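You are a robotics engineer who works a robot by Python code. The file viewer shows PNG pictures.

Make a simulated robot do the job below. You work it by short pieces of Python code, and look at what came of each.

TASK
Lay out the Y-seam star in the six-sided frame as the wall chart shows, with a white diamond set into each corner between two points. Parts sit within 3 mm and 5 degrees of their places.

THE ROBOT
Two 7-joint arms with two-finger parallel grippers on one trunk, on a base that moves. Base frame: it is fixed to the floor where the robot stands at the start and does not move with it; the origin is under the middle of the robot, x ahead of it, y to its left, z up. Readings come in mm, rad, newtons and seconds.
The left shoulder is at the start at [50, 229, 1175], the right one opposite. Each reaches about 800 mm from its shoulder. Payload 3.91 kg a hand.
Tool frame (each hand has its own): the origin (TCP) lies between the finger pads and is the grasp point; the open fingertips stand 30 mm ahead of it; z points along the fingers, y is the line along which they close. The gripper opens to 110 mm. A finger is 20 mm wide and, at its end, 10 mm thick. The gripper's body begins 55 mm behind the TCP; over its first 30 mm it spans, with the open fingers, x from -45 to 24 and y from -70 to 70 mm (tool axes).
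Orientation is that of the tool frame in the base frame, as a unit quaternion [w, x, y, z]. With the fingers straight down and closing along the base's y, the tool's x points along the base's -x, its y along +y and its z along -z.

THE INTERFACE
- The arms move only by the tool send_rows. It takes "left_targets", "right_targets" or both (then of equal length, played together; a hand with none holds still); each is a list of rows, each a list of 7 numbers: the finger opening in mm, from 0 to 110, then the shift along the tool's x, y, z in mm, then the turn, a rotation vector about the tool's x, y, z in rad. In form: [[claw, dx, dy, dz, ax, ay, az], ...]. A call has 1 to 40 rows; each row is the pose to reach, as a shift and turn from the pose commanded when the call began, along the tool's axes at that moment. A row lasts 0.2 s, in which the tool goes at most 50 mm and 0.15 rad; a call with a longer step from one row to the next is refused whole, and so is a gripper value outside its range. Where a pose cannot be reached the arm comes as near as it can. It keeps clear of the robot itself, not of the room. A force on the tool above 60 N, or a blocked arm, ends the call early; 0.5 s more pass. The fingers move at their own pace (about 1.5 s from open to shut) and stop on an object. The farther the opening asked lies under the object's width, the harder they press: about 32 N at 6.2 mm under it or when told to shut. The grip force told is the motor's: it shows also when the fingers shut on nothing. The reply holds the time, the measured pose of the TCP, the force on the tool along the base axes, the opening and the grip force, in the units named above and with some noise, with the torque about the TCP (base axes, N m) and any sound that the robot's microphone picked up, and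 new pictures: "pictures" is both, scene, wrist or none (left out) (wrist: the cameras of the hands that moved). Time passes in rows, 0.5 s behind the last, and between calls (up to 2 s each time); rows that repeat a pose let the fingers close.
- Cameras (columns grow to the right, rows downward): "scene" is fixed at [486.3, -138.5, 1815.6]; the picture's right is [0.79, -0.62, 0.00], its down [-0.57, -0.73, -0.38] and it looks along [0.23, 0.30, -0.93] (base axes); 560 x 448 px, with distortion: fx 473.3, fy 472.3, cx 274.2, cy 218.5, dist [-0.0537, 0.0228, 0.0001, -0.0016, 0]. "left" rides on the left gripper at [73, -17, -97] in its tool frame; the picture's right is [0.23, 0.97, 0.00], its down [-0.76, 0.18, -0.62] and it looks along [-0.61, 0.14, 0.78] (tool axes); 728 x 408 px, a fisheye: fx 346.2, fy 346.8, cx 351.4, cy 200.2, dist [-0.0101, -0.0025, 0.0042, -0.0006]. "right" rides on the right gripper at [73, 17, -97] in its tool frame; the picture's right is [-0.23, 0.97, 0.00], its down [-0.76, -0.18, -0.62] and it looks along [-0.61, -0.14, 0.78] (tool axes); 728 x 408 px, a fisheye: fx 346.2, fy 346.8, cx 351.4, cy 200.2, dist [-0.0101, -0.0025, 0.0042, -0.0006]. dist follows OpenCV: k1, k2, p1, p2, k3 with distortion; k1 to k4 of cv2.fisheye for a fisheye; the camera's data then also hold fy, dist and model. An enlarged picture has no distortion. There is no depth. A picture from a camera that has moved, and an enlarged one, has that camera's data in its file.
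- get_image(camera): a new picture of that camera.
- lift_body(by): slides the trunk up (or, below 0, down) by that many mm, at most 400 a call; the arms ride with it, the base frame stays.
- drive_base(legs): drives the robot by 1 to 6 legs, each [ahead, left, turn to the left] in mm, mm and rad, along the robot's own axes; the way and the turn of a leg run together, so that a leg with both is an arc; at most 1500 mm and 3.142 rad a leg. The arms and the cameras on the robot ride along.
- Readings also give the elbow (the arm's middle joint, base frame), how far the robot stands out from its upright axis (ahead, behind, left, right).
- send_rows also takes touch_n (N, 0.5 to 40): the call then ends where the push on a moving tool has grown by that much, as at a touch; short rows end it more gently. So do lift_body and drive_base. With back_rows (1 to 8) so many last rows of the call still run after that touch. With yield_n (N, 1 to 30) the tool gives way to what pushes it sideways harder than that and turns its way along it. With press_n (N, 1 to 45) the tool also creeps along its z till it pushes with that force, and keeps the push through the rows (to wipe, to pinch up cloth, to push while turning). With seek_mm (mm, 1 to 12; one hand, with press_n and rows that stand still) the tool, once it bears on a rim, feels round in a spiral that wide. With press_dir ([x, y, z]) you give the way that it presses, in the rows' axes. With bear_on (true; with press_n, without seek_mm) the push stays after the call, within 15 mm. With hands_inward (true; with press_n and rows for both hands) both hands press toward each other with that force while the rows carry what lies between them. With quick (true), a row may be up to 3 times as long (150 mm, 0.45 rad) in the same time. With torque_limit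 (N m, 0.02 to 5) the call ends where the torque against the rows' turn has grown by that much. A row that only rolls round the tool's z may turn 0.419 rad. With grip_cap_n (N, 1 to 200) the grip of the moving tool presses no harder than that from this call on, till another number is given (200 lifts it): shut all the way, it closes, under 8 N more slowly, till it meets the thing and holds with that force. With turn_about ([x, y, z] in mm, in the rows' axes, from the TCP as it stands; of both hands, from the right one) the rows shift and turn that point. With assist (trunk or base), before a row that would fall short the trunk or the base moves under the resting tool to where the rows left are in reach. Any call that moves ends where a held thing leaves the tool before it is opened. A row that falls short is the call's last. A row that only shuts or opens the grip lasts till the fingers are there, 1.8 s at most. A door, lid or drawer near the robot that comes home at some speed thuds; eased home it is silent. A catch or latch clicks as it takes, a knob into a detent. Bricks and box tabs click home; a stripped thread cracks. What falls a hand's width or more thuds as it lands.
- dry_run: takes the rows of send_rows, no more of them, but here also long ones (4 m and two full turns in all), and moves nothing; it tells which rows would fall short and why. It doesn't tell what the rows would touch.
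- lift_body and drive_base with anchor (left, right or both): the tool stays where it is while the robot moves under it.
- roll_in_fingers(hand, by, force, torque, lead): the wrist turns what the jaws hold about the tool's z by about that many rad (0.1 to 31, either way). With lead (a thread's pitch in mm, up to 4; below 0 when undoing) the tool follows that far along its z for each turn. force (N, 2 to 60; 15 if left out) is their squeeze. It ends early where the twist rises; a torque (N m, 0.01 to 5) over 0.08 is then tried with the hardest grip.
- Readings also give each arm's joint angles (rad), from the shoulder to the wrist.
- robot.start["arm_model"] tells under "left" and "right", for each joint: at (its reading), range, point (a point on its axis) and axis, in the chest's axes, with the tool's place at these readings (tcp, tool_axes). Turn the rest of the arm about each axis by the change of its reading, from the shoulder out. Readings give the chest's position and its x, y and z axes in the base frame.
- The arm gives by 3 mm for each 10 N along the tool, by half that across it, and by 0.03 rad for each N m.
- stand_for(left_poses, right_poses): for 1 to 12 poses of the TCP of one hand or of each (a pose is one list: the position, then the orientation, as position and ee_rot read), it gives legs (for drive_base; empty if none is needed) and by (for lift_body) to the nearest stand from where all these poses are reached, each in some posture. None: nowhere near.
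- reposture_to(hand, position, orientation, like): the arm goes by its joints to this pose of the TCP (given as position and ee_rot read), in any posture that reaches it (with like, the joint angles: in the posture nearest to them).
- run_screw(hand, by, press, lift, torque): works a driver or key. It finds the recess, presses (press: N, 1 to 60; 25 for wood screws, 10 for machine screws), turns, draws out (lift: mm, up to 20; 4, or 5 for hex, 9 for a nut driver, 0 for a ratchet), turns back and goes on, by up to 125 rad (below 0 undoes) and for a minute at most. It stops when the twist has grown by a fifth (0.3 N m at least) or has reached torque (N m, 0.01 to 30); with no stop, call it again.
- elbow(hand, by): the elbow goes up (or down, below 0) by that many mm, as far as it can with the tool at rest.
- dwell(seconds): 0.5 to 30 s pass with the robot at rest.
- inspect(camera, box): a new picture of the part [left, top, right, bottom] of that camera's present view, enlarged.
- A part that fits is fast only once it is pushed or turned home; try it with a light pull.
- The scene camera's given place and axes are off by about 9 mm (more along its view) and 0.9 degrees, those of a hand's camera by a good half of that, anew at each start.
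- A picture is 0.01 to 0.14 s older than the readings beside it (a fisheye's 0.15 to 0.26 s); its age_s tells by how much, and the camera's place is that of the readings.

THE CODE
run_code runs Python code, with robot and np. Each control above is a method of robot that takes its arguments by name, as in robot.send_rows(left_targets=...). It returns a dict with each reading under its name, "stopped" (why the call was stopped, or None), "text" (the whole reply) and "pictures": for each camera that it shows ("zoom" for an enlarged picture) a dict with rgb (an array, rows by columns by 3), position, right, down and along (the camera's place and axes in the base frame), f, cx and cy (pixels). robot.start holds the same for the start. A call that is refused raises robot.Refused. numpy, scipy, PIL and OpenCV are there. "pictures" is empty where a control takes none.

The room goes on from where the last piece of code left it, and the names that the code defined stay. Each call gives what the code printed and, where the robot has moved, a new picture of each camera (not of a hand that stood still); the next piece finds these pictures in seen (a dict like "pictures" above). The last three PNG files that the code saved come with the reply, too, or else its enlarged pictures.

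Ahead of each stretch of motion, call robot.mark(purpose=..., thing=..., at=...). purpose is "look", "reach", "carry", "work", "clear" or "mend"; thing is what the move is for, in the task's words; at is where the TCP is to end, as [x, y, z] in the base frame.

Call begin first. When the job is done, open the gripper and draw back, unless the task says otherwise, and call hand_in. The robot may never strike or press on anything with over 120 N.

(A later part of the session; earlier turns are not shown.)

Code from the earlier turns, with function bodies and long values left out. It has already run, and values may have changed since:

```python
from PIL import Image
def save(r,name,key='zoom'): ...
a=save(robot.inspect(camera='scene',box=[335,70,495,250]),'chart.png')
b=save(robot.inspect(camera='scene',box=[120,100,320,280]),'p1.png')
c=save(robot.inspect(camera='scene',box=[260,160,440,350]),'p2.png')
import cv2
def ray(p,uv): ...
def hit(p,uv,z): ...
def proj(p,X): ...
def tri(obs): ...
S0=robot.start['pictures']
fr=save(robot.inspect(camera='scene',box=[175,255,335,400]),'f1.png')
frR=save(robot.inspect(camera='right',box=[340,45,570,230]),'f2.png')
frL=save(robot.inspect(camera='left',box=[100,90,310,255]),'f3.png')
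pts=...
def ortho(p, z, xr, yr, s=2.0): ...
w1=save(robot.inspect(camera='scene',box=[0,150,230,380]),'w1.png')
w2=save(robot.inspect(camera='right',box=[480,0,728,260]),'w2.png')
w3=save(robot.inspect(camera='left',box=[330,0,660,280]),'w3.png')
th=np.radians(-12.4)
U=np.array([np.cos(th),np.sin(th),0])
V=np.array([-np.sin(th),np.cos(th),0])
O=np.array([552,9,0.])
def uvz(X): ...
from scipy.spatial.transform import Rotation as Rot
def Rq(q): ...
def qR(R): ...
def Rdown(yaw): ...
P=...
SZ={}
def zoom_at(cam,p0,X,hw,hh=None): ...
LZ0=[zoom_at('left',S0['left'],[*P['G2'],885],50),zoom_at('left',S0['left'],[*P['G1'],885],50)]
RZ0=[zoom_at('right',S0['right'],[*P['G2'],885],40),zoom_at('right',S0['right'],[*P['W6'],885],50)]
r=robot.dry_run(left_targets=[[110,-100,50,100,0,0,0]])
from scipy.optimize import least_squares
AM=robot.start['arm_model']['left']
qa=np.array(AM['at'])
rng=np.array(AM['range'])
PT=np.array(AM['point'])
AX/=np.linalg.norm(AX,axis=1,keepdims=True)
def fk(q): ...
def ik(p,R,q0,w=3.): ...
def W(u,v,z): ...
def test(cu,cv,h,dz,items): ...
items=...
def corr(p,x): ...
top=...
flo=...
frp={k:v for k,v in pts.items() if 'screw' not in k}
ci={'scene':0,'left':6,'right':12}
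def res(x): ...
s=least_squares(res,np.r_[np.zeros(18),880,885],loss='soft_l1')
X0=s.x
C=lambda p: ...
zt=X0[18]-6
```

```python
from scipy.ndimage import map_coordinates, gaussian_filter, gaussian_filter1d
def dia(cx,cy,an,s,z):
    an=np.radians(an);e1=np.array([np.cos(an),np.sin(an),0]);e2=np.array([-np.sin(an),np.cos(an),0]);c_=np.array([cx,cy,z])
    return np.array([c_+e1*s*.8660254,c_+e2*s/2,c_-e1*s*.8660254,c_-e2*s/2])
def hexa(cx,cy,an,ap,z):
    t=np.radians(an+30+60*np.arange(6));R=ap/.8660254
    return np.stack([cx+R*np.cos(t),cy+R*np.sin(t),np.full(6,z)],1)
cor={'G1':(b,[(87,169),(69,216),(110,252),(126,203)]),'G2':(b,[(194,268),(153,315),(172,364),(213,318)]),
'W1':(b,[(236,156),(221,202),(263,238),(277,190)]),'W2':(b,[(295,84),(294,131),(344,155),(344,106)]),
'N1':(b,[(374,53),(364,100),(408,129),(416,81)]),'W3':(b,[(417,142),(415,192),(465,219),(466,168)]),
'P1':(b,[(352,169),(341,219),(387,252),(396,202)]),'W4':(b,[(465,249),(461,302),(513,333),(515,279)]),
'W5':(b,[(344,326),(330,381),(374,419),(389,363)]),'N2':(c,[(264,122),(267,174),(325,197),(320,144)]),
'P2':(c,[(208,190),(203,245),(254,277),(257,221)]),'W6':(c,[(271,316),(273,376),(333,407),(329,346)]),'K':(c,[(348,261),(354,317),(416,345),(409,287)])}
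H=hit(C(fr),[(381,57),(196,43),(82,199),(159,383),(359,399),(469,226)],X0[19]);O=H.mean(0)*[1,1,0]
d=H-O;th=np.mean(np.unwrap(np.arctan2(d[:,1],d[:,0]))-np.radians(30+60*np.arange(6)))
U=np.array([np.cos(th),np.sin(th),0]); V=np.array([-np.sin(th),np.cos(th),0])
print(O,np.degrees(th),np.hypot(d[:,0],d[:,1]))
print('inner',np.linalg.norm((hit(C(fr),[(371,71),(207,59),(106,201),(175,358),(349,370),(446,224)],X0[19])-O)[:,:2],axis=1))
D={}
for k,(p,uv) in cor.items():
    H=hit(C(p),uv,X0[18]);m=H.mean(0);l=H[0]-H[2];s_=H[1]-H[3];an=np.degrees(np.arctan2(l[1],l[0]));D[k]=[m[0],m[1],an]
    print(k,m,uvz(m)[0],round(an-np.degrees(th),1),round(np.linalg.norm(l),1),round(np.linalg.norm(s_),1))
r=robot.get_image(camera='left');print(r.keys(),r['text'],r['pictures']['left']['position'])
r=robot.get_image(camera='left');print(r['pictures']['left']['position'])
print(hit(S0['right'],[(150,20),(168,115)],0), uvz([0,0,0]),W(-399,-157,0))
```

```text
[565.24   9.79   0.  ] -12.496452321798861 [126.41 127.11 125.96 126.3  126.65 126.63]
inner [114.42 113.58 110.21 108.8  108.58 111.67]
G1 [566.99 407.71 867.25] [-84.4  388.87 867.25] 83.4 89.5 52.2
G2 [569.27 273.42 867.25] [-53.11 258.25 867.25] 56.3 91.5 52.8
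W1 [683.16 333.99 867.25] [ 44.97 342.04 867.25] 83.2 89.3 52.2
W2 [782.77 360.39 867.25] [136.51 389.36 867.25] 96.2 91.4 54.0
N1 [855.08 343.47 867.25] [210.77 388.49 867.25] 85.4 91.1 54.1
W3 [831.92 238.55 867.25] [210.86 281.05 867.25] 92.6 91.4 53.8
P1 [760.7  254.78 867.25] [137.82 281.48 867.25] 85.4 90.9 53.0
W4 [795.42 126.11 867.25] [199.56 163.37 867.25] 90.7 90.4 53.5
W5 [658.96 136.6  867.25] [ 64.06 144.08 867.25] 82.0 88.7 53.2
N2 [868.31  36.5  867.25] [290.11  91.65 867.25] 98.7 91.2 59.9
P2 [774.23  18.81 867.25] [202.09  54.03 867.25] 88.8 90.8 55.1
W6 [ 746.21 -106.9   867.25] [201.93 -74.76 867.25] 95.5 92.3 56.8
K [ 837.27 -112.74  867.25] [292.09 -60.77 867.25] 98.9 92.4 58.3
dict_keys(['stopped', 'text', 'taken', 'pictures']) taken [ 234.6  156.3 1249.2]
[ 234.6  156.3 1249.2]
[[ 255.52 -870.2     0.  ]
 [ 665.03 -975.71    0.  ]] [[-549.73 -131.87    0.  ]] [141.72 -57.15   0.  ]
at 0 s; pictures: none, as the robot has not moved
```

```python
t=np.radians(-22.5)+0.003
Vm=np.array([[np.sin(t)/t,-(1-np.cos(t))/t],[(1-np.cos(t))/t,np.sin(t)/t]])
leg=np.linalg.solve(Vm,W(-397,-157,0)[:2]-[-1.6,-1.7]);print(leg)
robot.mark(purpose='reach',thing='diamonds and six-sided frame',at=[float(v) for v in W(-64,-41,1151)])
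last=robot.drive_base(legs=[[float(leg[0]),float(leg[1]),float(t)]]);print(last['text'])
print(uvz(last['left_elbow']),uvz(last['left_position']),uvz(last['chest position']))
```

```text
[154.32 -26.87]
time: 1.8
left_position: [493.5, -1.4, 1150.6]
left_ee_rot: [-0.001, 0.181, 0.983, -0.001]
left_force: [-0.3, -0.9, 0.1]
left_torque: [-0.04, -0.02, 0.0]
left_finger_gap: 109.8
left_grasp_force: 0.0
left_joint angles: [2.155, 0.894, -1.585, 2.204, 2.131, -1.702, 1.349]
left_elbow: [520.3, 295.9, 1288.9]
right_position: [484.3, -293.6, 1157.0]
right_ee_rot: [0.0, 0.183, 0.983, 0.0]
right_force: [-0.1, 1.0, -0.3]
right_torque: [-0.02, 0.0, -0.02]
right_finger_gap: 109.9
right_grasp_force: 0.1
right_joint angles: [1.815, 0.545, -1.312, 1.791, -1.267, 1.89, -1.817]
right_elbow: [305.1, -515.9, 1243.3]
trunk travel left (down, up): [-395.0, 108.0]
robot x, y, heading: [145.7, -55.0, -0.369]
stands out: [449.0, 295.0, 517.0, 437.0]
chest position: [145.3, -53.4, 1175.2]
chest axes: [[0.9339, -0.3576, -0.0003], [0.3576, 0.9339, 0.0001], [0.0002, -0.0002, 1.0]]
[[-105.79  269.61 1288.9 ]] [[ -67.62  -26.45 1150.6 ]] [[-396.32 -152.56 1175.2 ]]
at 2 s; pictures: scene, right, left
```

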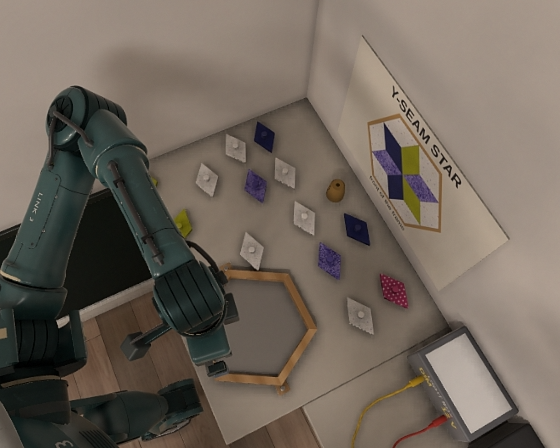

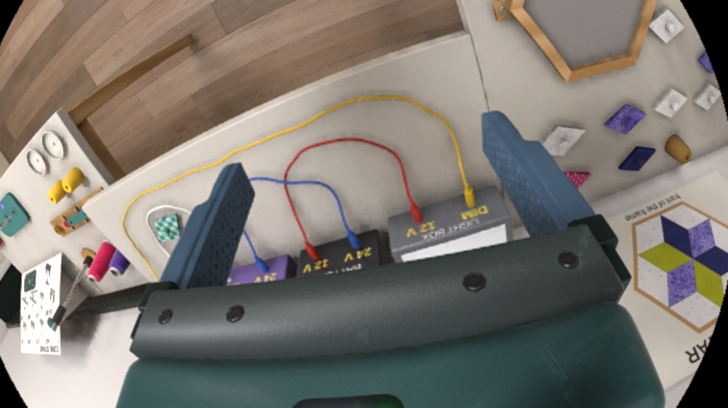

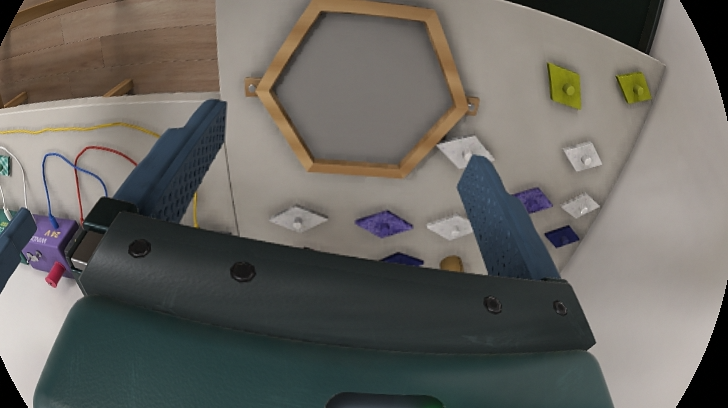

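```python
L1=seen['left'];L1['cam']='left'
def zb(cam,box):
    p=robot.inspect(camera=cam,box=box)['pictures']['zoom'];p['cam']=cam;return p
LZ1=[zb('left',[240,0,490,190]),zb('left',[240,60,370,190]),zb('left',[370,70,500,190]),zb('left',[290,0,450,60]),zb('left',[260,190,420,250]),zb('left',[535,55,660,180]),zb('left',[500,135,620,255])]
cz=zb('right',[610,170,728,350])
Image.fromarray(LZ1[0]['rgb']).save('z1.png');Image.fromarray(np.hstack([LZ1[1]['rgb'],LZ1[2]['rgb']])).save('z2.png');Image.fromarray(np.hstack([LZ1[5]['rgb'],cz['rgb'][::-1,::-1]])).save('z3.png')
print([ (p['position'],p['f']) for p in [L1]+LZ1])
```

```text
[(array([ 421. ,    8.1, 1248. ]), 346.2), (array([ 421. ,    8.1, 1248. ]), 839.5), (array([ 421. ,    8.1, 1248. ]), 1748.3), (array([ 421. ,    8.1, 1248. ]), 1688.6), (array([ 421. ,    8.1, 1248. ]), 1354.5), (array([ 421. ,    8.1, 1248. ]), 1532.9), (array([ 421. ,    8.1, 1248. ]), 908.8), (array([ 421. ,    8.1, 1248. ]), 1325.9)]
at 2 s; pictures: z1.png, z2.png, z3.png
```

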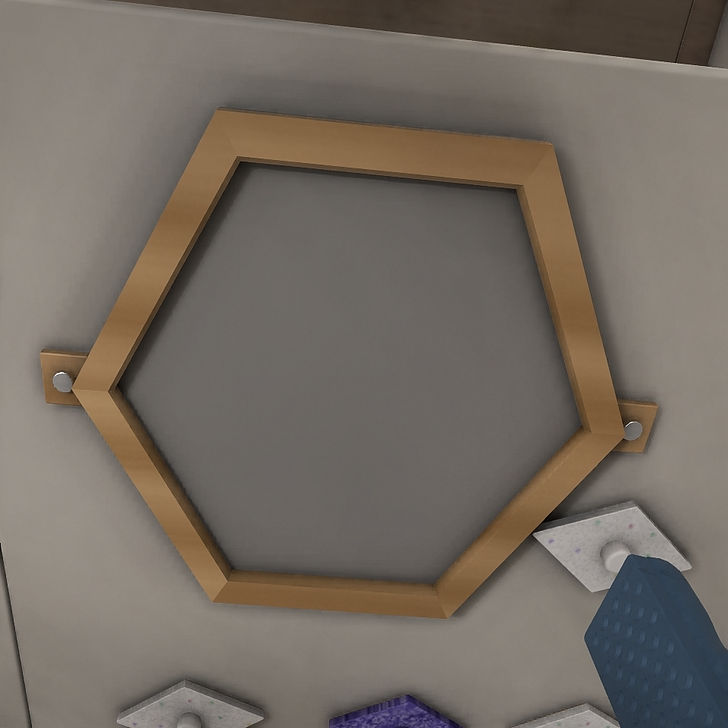

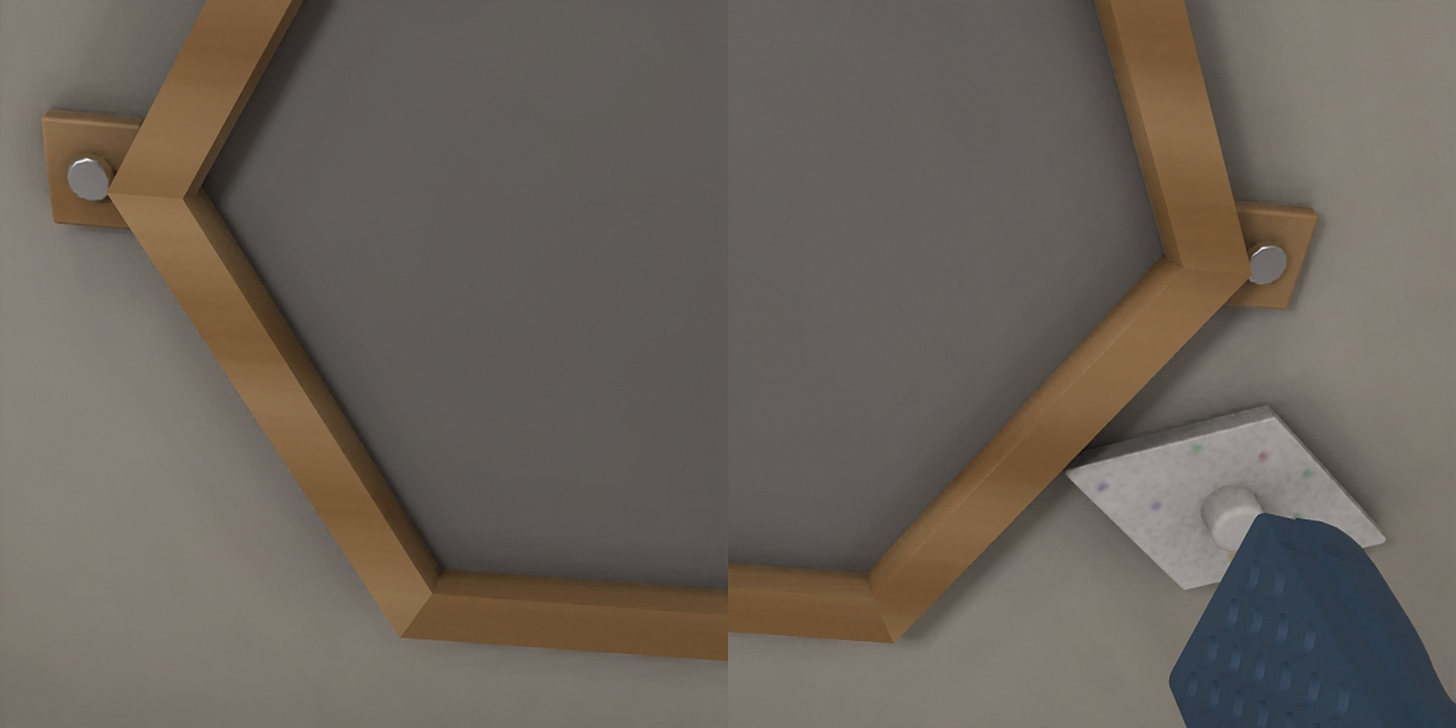

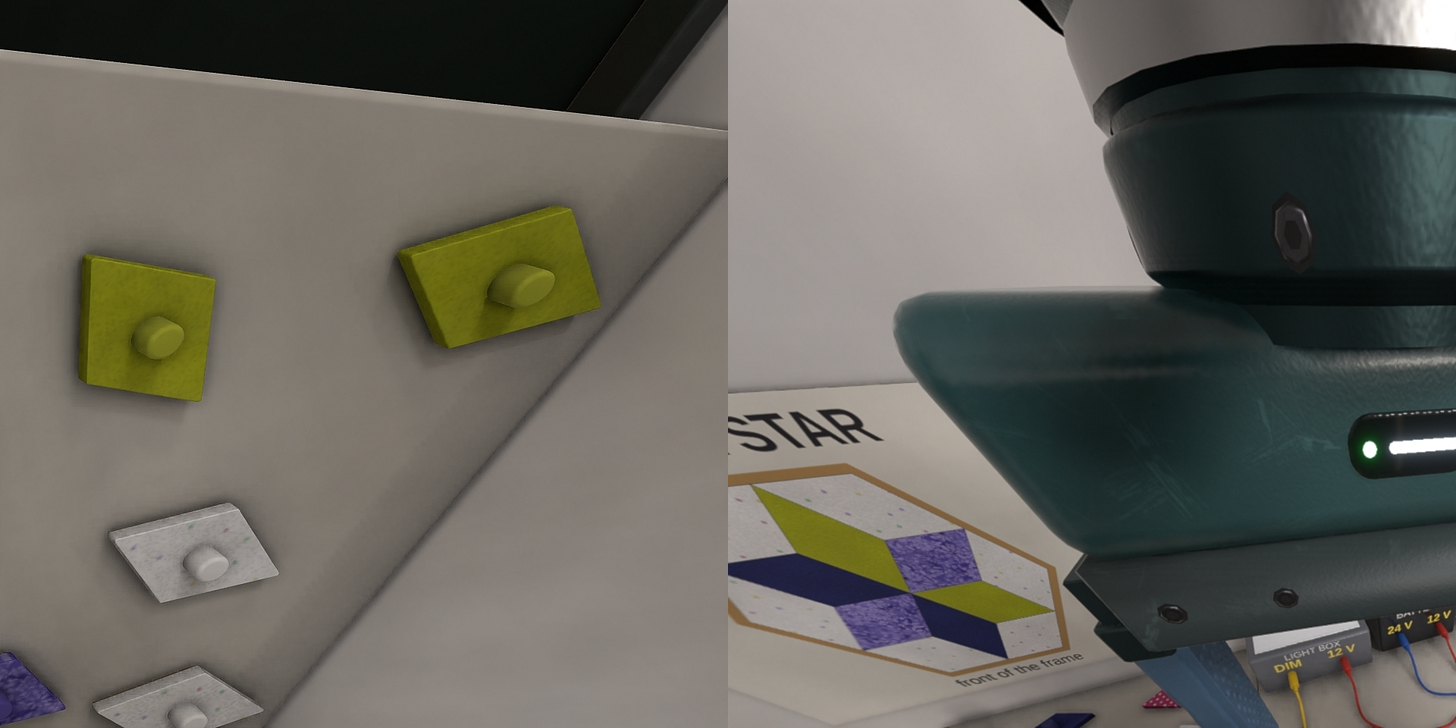

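```python
TH=np.degrees(th)
def Rt(yaw,lean=0):  # yaw in table axes; lean tips the wrist toward the camera side
    return Rdown(TH+yaw)@Rot.from_euler('y',-lean,degrees=True).as_matrix()
print(Rt(0,15)[:,2])
cmd={'p':np.array(last['left_position'],float),'R':Rq(last['left_ee_rot']),'g':110.}
LOG=[]
def rows_of(poses):
    return [[float(g),*map(float,cmd['R'].T@(p-cmd['p'])),*map(float,Rot.from_matrix(cmd['R'].T@R).as_rotvec())] for p,R,g in poses]
def send(poses,**kw):
    global last
    last=robot.send_rows(left_targets=rows_of(poses),**kw)
    p,R,g=poses[-1]
    m=np.array(last['left_position']);Rm=Rq(last['left_ee_rot'])
    if last['stopped']: cmd.update(p=m,R=Rm,g=g)
    else: cmd.update(p=np.array(p,float),R=R,g=g)
    LOG.append((dict(cmd),last))
    print('t',last['time'],'stop',last['stopped'],'| tcp',uvz(m)[0],'err',m-p,np.degrees(Rot.from_matrix(Rm@R.T).as_rotvec()),'F',last['left_force'],'gap',last['left_finger_gap'],last['left_grasp_force'],'| elbow',uvz(last['left_elbow'])[0],'q',last['left_joint angles'],'chest',last['chest position'])
    return last
def path(way,R1,g,rs=(0,1),vmax=42,wmax=0.13,acc=14,gs=0.,smooth=12):
    way=np.array([cmd['p']]+list(way),float)
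    sl=np.r_[0,np.cumsum(np.linalg.norm(np.diff(way,axis=0),axis=1))];n=max(int(sl[-1]),30)
    s=np.linspace(0,sl[-1],n);Pp=np.stack([np.interp(s,sl,way[:,i]) for i in range(3)],1)
    if len(way)>2:
        k=n-1;E=np.vstack([2*Pp[0]-Pp[k:0:-1],Pp,2*Pp[-1]-Pp[-2::-1]]);Pp=gaussian_filter1d(E,smooth,axis=0)[k:k+n]
    rv=Rot.from_matrix(R1@cmd['R'].T).as_rotvec()
    f=np.clip((s/sl[-1]-rs[0])/(rs[1]-rs[0]),0,1);f=0.5*f+0.5*f*f*(3-2*f)
    cst=np.r_[0,np.cumsum(np.maximum(np.linalg.norm(np.diff(Pp,axis=0),axis=1),np.diff(f)*np.linalg.norm(rv)/wmax*vmax))]
    N=1
    while True:
        i=np.arange(N);st=np.minimum(vmax,np.minimum(acc*(i+.6),acc*(N-i-.6)))
        if st.sum()>=cst[-1]: break
        N+=1
    cc=np.cumsum(st)*cst[-1]/st.sum();out=[]
    for c_ in cc:
        out.append((np.array([np.interp(c_,cst,Pp[:,i]) for i in range(3)]),Rot.from_rotvec(rv*np.interp(c_,cst,f)).as_matrix()@cmd['R'],g if np.interp(c_,cst,s)>=gs else cmd['g']))
    return out
def mark(pu,thing,p): robot.mark(purpose=pu,thing=thing,at=[round(float(v),1) for v in p])
tg=np.array([*D['G2'][:2],950.])
ps=path([tg+[-8,-30,35],tg],Rt(-4),36)
print(len(ps),robot.dry_run(left_targets=rows_of(ps))['text'])
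mark('reach','green diamond',[*tg[:2],900]);send(ps);
```

```text
[ 0.25 -0.06 -0.97]
12 every row is in reach
t 4.6 stop None | tcp [-52.64 258.13 950.3 ] err [ 0.43 -0.22  0.3 ] [0.13 0.1  0.17] F [0.0, -0.1, -0.4] gap 36.1 0.0 | elbow [-331.56  375.56 1149.7 ] q [1.878, 1.85, -1.948, 2.15, 1.457, -1.55, 0.396] chest [145.4, -53.8, 1176.8]
at 5 s; pictures: scene, left
```

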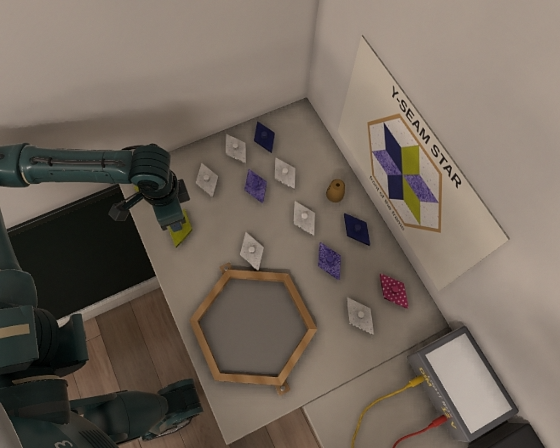

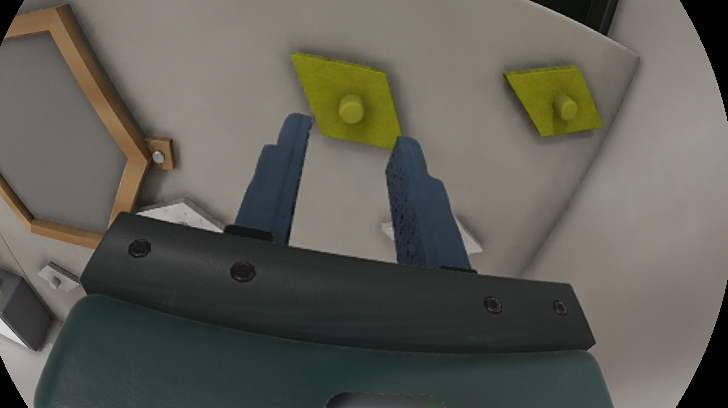

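```python
L2=seen['left'];L2['cam']='left';RD2=last
LZ2=[zb('left',[275,35,435,195]),zb('left',[490,40,620,170]),zb('left',[110,110,235,235]),zb('left',[10,0,130,120]),zb('left',[10,180,130,300])]
hz=zb('scene',[95,135,215,255])
Image.fromarray(np.hstack([LZ2[0]['rgb'],LZ2[1]['rgb']])).save('z1.png');Image.fromarray(np.hstack([LZ2[2]['rgb'],LZ2[3]['rgb']])).save('z2.png');Image.fromarray(hz['rgb']).resize((1120,890)).save('z3.png')
for rd,p in ((robot.start,S0['left']),(RD2,L2),(RD2,LZ2[0])):
    R=Rq(rd['left_ee_rot']);print(R.T@(p['position']-rd['left_position']),1000*R.T@p['right'],1000*R.T@p['along'])
```

```text
[ 73.63 -16.25 -98.17] [228.25 973.66  -0.65] [-607.09  142.85  781.71]
[ 72.59 -15.3  -98.56] [227.66 973.66   2.57] [-608.03  140.19  781.46]
[ 72.59 -15.3  -98.56] [227.66 973.66   2.57] [-608.03  140.19  781.46]
at 5 s; pictures: z1.png, z2.png, z3.png
```

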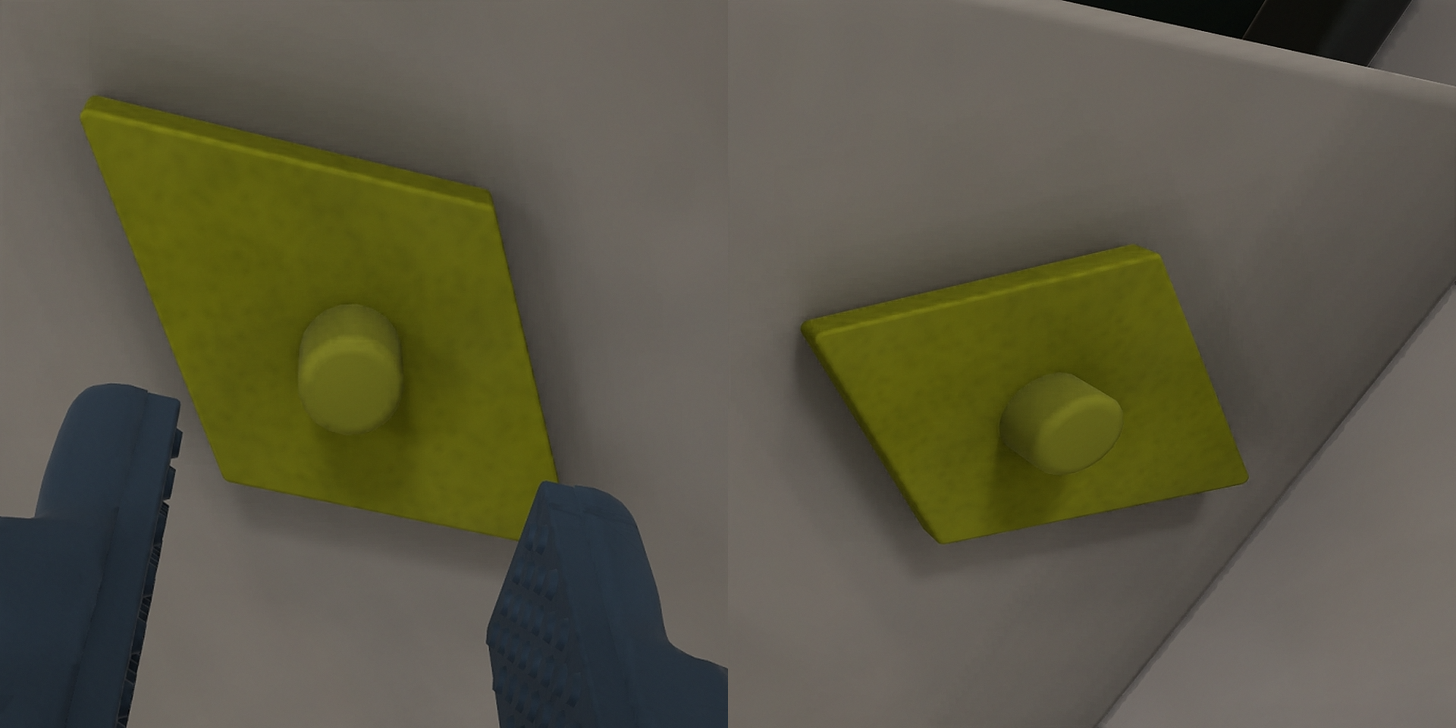

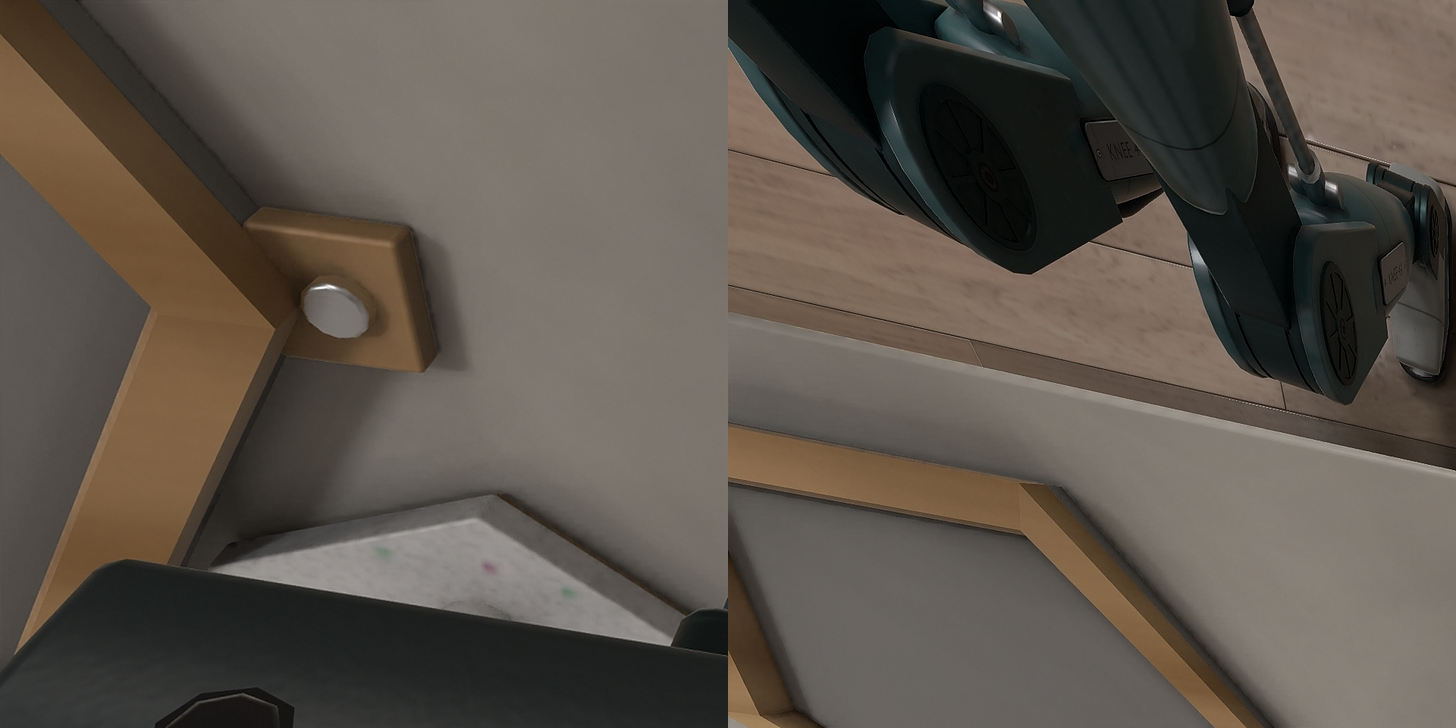

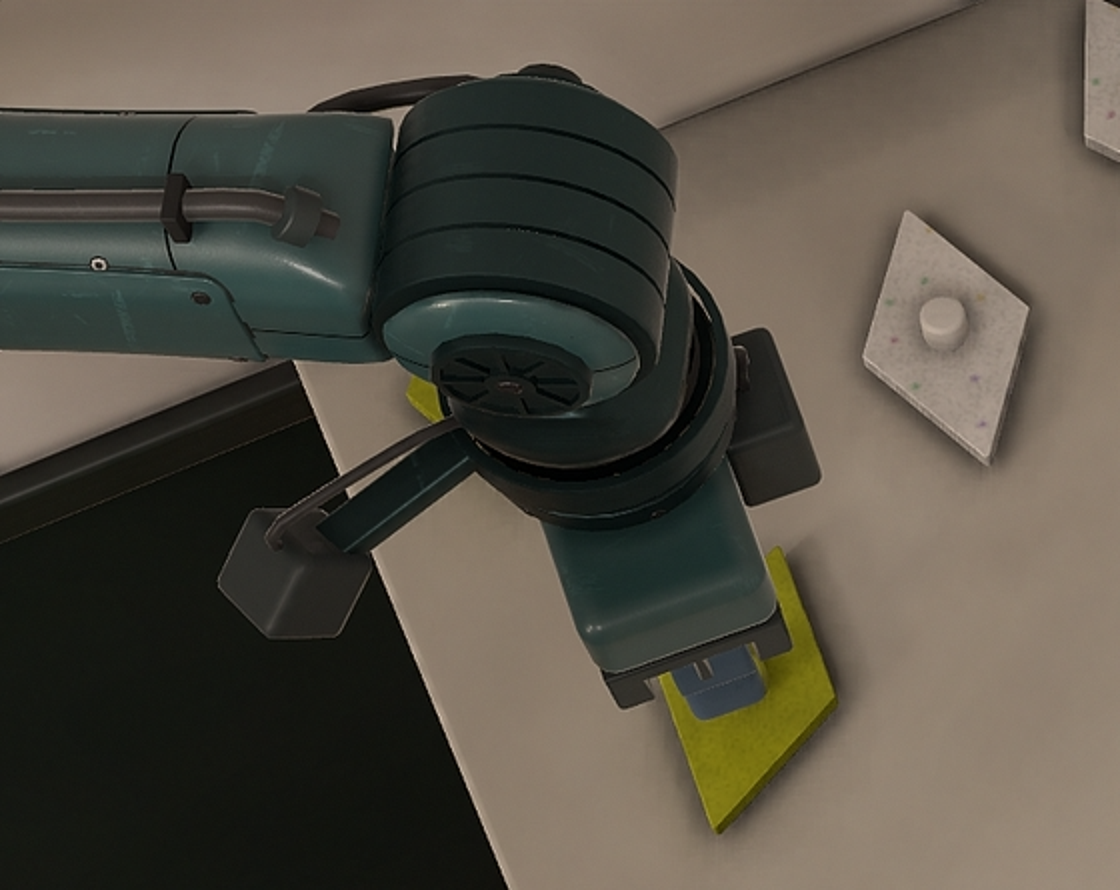

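```python
def sm(p):
    if '_s' not in p: p['_s']=gaussian_filter(p['rgb'].astype(np.float32),(0.8,0.8,0))
    return p['_s']
def inpoly_tool(pc,X,tcp,R,gap):
    # True where the line of sight to X is hidden by fingers or gripper body
    o=R.T@(pc['position']-tcp);Xt=(X-tcp)@R;d=Xt-o;hid=np.zeros(len(X),bool)
    for lo,hi in (([-13,gap/2-3,-60],[13,gap/2+13,32]),([-13,-gap/2-13,-60],[13,-gap/2+3,32]),([-14,gap/2-3,-60],[14,gap/2+18,10]),([-14,-gap/2-18,-60],[14,-gap/2+3,10]),([-45,-75,-120],[26,75,-52])):
        t1=(np.array(lo)-o)/d;t2=(np.array(hi)-o)/d
        a_=np.minimum(t1,t2).max(1);b_=np.maximum(t1,t2).min(1);hid|=(a_<b_)&(b_>0)&(a_<1)
    return hid
def find_edge(p,pc,A,B,rmm,n=24,lo=.08,hi=.92,thr=2.0,tool=None):
    t=np.linspace(lo,hi,n)[:,None];X=A+(B-A)*t
    dep=(X-pc['position'])@pc['along']
    if dep.min()<20: return np.zeros((0,2))
    uv=proj(pc,X);tn=proj(pc,X+(B-A)*.01)-uv;tn/=np.linalg.norm(tn,axis=1,keepdims=True);nr=tn[:,::-1]*[1,-1]
    Hh,Ww=p['rgb'].shape[:2];out=[];I=sm(p)
    hid=inpoly_tool(pc,X,*tool) if tool else np.zeros(n,bool)
    for i in range(n):
        R_=max(2.5,rmm*pc['f']/dep[i]);s=np.arange(-R_-1,R_+1.01,.5)
        Q=uv[i]+s[:,None,None]*nr[i]+np.array([-3,-1.5,0,1.5,3])[None,:,None]*tn[i]
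        if hid[i] or Q.min()<1 or Q[...,0].max()>Ww-2 or Q[...,1].max()>Hh-2: continue
        v=np.stack([map_coordinates(I[...,k],[Q[...,1],Q[...,0]],order=1).mean(1) for k in range(3)],1)
        g=np.linalg.norm(v[4:]-v[:-4],axis=1)/2;j=g.argmax()
        if j==0 or j==len(g)-1 or g[j]<thr: continue
        dj=.5*(g[j-1]-g[j+1])/(g[j-1]-2*g[j]+g[j+1]-1e-9)
        out.append(uv[i]+(s[j+2]+.5*dj)*nr[i])
    return np.array(out).reshape(-1,2)
RB=0.7
def dia_edge(cx,cy,an,s,z0,tk,i,cam,force_top=False):
    Cn=dia(cx,cy,an,s-2*RB/.8660254,0);A,B=Cn[i].copy(),Cn[(i+1)%4].copy();d=(B-A)/np.linalg.norm(B-A);n=np.array([d[1],-d[0],0])
    out=(cam-A)@n>RB
    A[2]=B[2]=z0+RB if out else z0+tk-RB
    m=np.cross(d,cam-A);m/=np.linalg.norm(m);m*=np.sign(m@n)
    return A+m*RB,B+m*RB
def seg(G,name,cam):
    k,i=name
    if k in('fo','ft','fb'):
        Hx=hexa(G['fx'],G['fy'],G['fa'],G[k],G['zt']+(G['hb'] if k=='fb' else G['hf']));return Hx[i],Hx[(i+1)%6]
    return dia_edge(G[k+'x'],G[k+'y'],G[k+'a'],G['s'],G['zt']+G.get(k+'z',0),G['tk'],i,cam)
def edist(pc,uv,A,B):
    d=ray(pc,uv);e=(B-A)/np.linalg.norm(B-A);m=np.cross(d,e);m/=np.linalg.norm(m,axis=1,keepdims=True);return m@(A-pc['position'])
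G={'fx':O[0],'fy':O[1],'fa':TH,'fo':109.5,'ft':96.,'fb':94.,'zt':861.5,'hf':12.,'hb':1.,'s':53.5,'tk':6.}
for k,v in D.items(): G[k+'x'],G[k+'y'],G[k+'a']=v
for cn,o in ci.items():
    for j in range(6): G[cn+str(j)]=X0[o+j]
def CP(G,p):
    x=np.array([G[p['cam']+str(j)]+G.get(p.get('view','_')+str(j),0) for j in range(6)]);return corr(p,x)
def draw(p,names,G_=None,pc=None):
    G_=G_ or G;pc=pc or CP(G_,p);im=np.clip(p['rgb']*1.4,0,255).astype(np.uint8).copy()
    for nm in names:
        A,B=seg(G_,nm,pc['position']);X=A+(B-A)*np.linspace(0,1,25)[:,None]
        if ((X-pc['position'])@pc['along']).min()<20: continue
        for u_ in proj(pc,X):
            if abs(u_).max()<3000: cv2.circle(im,(int(round(u_[0]*16)),int(round(u_[1]*16))),14,(255,0,0),-1,cv2.LINE_AA,4)
    return im
FE=[(k,i) for k in('fo','ft','fb') for i in range(6)]
DE=lambda *ks:[(k,i) for k in ks for i in range(4)]
Image.fromarray(np.vstack([np.hstack([draw(LZ1[0],FE+DE(*D)),draw(LZ2[0],DE('G2'))]),np.hstack([draw(LZ2[2],FE+DE(*D)),draw(LZ2[1],DE('G1'))])])).save('z1.png')
```

```text
at 5 s; pictures: z1.png
```

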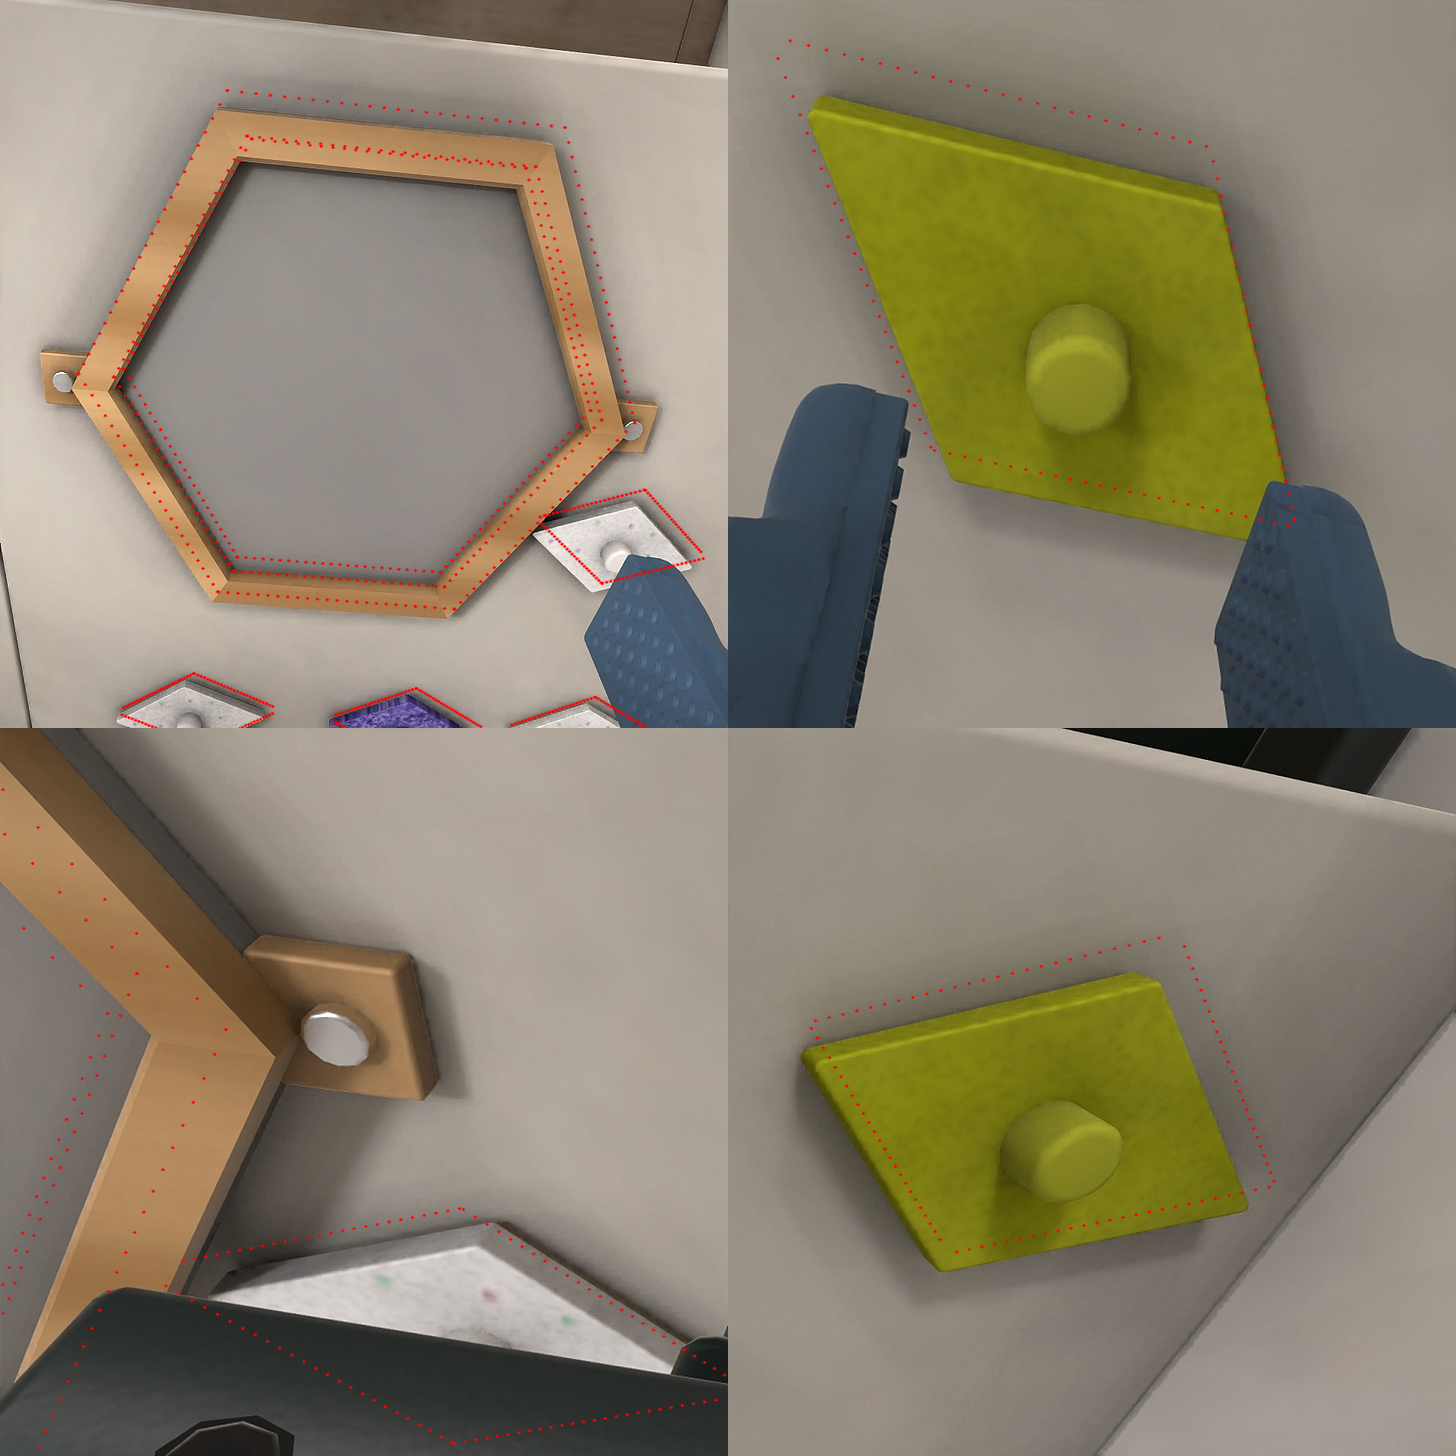

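```python
for p in (frL,w3,S0['left'],*LZ0): p['view']='vA'
for p in (L1,*LZ1): p['view']='vB'
for p in (L2,*LZ2): p['view']='vC'
for v in('vA','vB','vC'):
    for j in range(6): G[v+str(j)]=0.
def corners(G,k):
    if k in('fo','ft','fb'): return hexa(G['fx'],G['fy'],G['fa'],G[k],G['zt']+(G['hb'] if k=='fb' else G['hf']))
    return dia(G[k+'x'],G[k+'y'],G[k+'a'],G['s']-1.2,G['zt']+G['tk']-.2)
MP=[]
def addp(p,k,uvs):
    for uv in uvs:
        i=np.linalg.norm(proj(CP(G,p),corners(G,k))-uv,axis=1).argmin();MP.append((p,k,i,np.array(uv,float)))
for k,(p,uv) in cor.items(): addp(p,k,uv)
for k,v in top.items():
    for p,uv in v:
        if p['cam']!='scene': addp(p,k[:2],[uv])
for k,v in frp.items():
    if k[0]=='o':
        for p,uv in v: addp(p,'fo',[uv])
addp(LZ1[0],'fo',[(217,110),(553,146),(625,434),(447,618),(212,601),(72,389)])
addp(LZ1[1],'fo',[(107,192),(401,637)]);addp(LZ1[2],'fo',[(523,273),(166,642)])
addp(LZ1[1],'ft',[(183,197),(432,593)]);addp(LZ1[2],'ft',[(455,267),(143,596)])
addp(LZ1[1],'fb',[(203,187),(439,571)]);addp(LZ1[2],'fb',[(438,257),(140,573)])
addp(LZ1[2],'W5',[(339,473),(546,416),(657,541),(457,590)])
addp(LZ1[5],'G2',[(91,256),(215,279),(202,402),(86,384)]);addp(LZ1[5],'G1',[(410,250),(571,209),(600,307),(448,348)])
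addp(LZ1[5],'W1',[(118,540),(239,510),(279,574),(161,602)])
addp(LZ2[0],'G2',[(84,114),(493,207),(226,479)]);addp(LZ2[1],'G1',[(89,335),(431,257),(519,482),(214,542)])
addp(LZ2[2],'fo',[(275,329)]);addp(LZ2[2],'ft',[(157,313)]);addp(LZ2[2],'W5',[(482,517)]);addp(LZ2[3],'fo',[(292,483)])
PRI={}
for j in range(6):
    PRI['scene%d'%j]=(0,7 if j<3 else 11);PRI['left%d'%j]=PRI['right%d'%j]=(0,4 if j<3 else 7)
    for v in('vA','vB','vC'): PRI[v+str(j)]=(0,.5 if j<3 else 1.5)
def solve(G,keys,fun,pri={},verbose=True,fs=1.):
    def f(x):
        g=dict(G);g.update(zip(keys,x));r=fun(g)
        r=np.sign(r)*fs*np.sqrt(np.log1p((r/fs)**2))
        return np.r_[r,[(g[k]-pri[k][0])/pri[k][1] for k in keys if k in pri]]
    s=least_squares(f,[G[k] for k in keys],x_scale=1.,max_nfev=30,ftol=1e-5);G.update(zip(keys,s.x))
    sd=np.sqrt(np.diag(np.linalg.pinv(s.jac.T@s.jac)))
    if verbose: print('cost',round(s.cost,1),len(s.fun),'med',np.median(abs(fun(G))).round(2))
    return dict(zip(keys,sd))
def fpts(g):
    out=[];cc={}
    for p,k,i,uv in MP:
        if id(p) not in cc: cc[id(p)]=CP(g,p)
        out.append((proj(cc[id(p)],corners(g,k)[i])[0]-uv)/1.2)
    return np.concatenate(out)
keys=[k for k in G if k not in('tk',)]
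sd=solve(G,keys,fpts,PRI,fs=20);sd=solve(G,keys,fpts,PRI,fs=2)
def show(sd,skip=True): print({k:(round(float(G[k]),2),round(float(sd[k]),2)) for k in sd if not(skip and k[:-1] in D and k[0]!='G')})
show(sd)
```

```text
cost 142.2 294 med 0.55
cost 97.7 294 med 0.46
{'fx': (570.56, 2.2), 'fy': (6.74, 2.16), 'fa': (-12.26, 0.15), 'fo': (112.06, 0.24), 'ft': (97.78, 0.23), 'fb': (95.5, 0.3), 'zt': (851.59, 2.85), 'hf': (12.88, 0.31), 'hb': (5.96, 0.63), 's': (54.77, 0.15), 'G1x': (571.47, 2.59), 'G1y': (413.29, 2.54), 'G1a': (70.4, 0.19), 'G2x': (574.57, 2.42), 'G2y': (276.94, 2.36), 'G2a': (44.33, 0.2), 'scene0': (10.5, 4.65), 'scene1': (-2.36, 4.74), 'scene2': (-12.02, 2.97), 'scene3': (6.68, 4.55), 'scene4': (8.17, 4.49), 'scene5': (-1.34, 3.05), 'left0': (0.44, 2.14), 'left1': (-3.27, 2.47), 'left2': (2.14, 2.54), 'left3': (-2.9, 1.66), 'left4': (7.57, 1.92), 'left5': (-4.09, 2.31), 'right0': (-4.93, 2.05), 'right1': (-1.88, 2.52), 'right2': (-1.21, 2.47), 'right3': (6.81, 2.91), 'right4': (1.18, 2.35), 'right5': (0.28, 2.32), 'vA0': (-0.11, 0.47), 'vA1': (0.22, 0.46), 'vA2': (0.14, 0.44), 'vA3': (-0.22, 1.22), 'vA4': (0.57, 1.21), 'vA5': (-1.33, 1.06), 'vB0': (0.11, 0.46), 'vB1': (-0.31, 0.45), 'vB2': (-0.12, 0.43), 'vB3': (0.52, 1.25), 'vB4': (0.6, 1.12), 'vB5': (-0.43, 1.02), 'vC0': (0.01, 0.46), 'vC1': (0.04, 0.45), 'vC2': (0.01, 0.46), 'vC3': (-0.43, 1.31), 'vC4': (-0.82, 1.16), 'vC5': (1.57, 1.03)}
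at 5 s; pictures: none, as the robot has not moved
```

```python
CAMP=np.array([73.,-17,-97]);
# nominal camera axes in the tool frame, averaged over readings
def camB(p):
    B=np.array([p['right'],p['down'],p['along']],float).T;u_,_,vt=np.linalg.svd(B);return u_@vt
RD1={'left_position':[493.5,-1.4,1150.6],'left_ee_rot':[-0.001,0.181,0.983,-0.001]}
PAIRS=[(robot.start,S0['left']),(RD1,L1),(RD2,L2)]
def mount():
    global CAMB
    CAMB=Rot.from_matrix([Rq(rd['left_ee_rot']).T@camB(p) for rd,p in PAIRS]).mean().as_matrix()
    return np.array([Rq(rd['left_ee_rot']).T@(p['position']-rd['left_position']) for rd,p in PAIRS])
print(mount(),1000*CAMB.T)
def toolof(p):
    R=camB(p)@CAMB.T;return p['position']-R@CAMP,R
FP=[(LZ2[0],(180,402),1,-1,36.05),(LZ2[0],(541,484),1,1,36.05),(LZ2[0],(487,638),-1,1,36.05),(frL,(492,187),1,-1,109.85),(frL,(491,296),-1,-1,109.85),(LZ1[2],(533,516),1,1,109.85),(LZ1[2],(441,683),-1,1,109.85)]
G['fw']=9.5;G['fp']=.5;PRI['fw']=(9.5,1);PRI['fp']=(.5,.5)
def ffing(g):
    out=[]
    for p,uv,sx,sy,gap in FP:
        t,R=toolof(p);pc=corr(p,[g['left%d'%j] for j in range(6)])
        out.append((proj(pc,t+R@[sx*g['fw'],sy*(gap/2+g['fp']),29.7])[0]-uv)/3)
    return np.concatenate(out)
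keys=[k for k in G if k not in('tk',)]
sd=solve(G,keys,lambda g:np.r_[fpts(g),ffing(g)],PRI,fs=2);show(sd);print(ffing(G))
```

```text
[[ 73.63 -16.25 -98.17]
 [ 71.29 -17.17 -97.25]
 [ 72.59 -15.3  -98.56]] [[ 227.9   973.68    0.2 ]
 [-760.76  178.19 -624.09]
 [-607.71  142.08  781.35]]
cost 103.9 310 med 0.46
{'fx': (571.84, 0.78), 'fy': (5.72, 0.52), 'fa': (-12.26, 0.12), 'fo': (111.97, 0.22), 'ft': (97.71, 0.22), 'fb': (95.44, 0.29), 'zt': (859.22, 1.06), 'hf': (12.9, 0.31), 'hb': (5.98, 0.63), 's': (54.73, 0.14), 'G1x': (572.75, 0.85), 'G1y': (411.98, 0.75), 'G1a': (70.4, 0.16), 'G2x': (575.87, 0.73), 'G2y': (275.75, 0.52), 'G2a': (44.35, 0.17), 'scene0': (11.62, 4.51), 'scene1': (-3.54, 4.56), 'scene2': (-18.09, 2.04), 'scene3': (8.18, 4.45), 'scene4': (8.6, 4.33), 'scene5': (-1.59, 2.71), 'left0': (-0.59, 0.29), 'left1': (2.55, 0.32), 'left2': (-2.82, 0.88), 'left3': (-2.8, 1.65), 'left4': (7.31, 1.63), 'left5': (-4.3, 1.78), 'right0': (-5.77, 0.97), 'right1': (3.09, 1.6), 'right2': (-5.57, 1.27), 'right3': (5.24, 2.86), 'right4': (2.09, 2.12), 'right5': (0.77, 1.9), 'vA0': (-0.21, 0.45), 'vA1': (0.15, 0.45), 'vA2': (0.1, 0.43), 'vA3': (0.03, 1.16), 'vA4': (0.27, 1.12), 'vA5': (-1.17, 1.05), 'vB0': (0.29, 0.43), 'vB1': (-0.34, 0.44), 'vB2': (0.01, 0.41), 'vB3': (0.44, 1.2), 'vB4': (0.87, 1.09), 'vB5': (-0.23, 1.0), 'vC0': (-0.03, 0.45), 'vC1': (0.01, 0.43), 'vC2': (-0.01, 0.45), 'vC3': (-0.41, 1.29), 'vC4': (-0.79, 1.15), 'vC5': (1.68, 1.02), 'fw': (9.64, 0.16), 'fp': (0.65, 0.24)}
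[ 0.52  0.49  0.04 -0.36 -0.42 -1.22 -0.76  0.43 -0.4   0.99  0.22 -0.11  0.18  0.31]
at 5 s; pictures: none, as the robot has not moved
```

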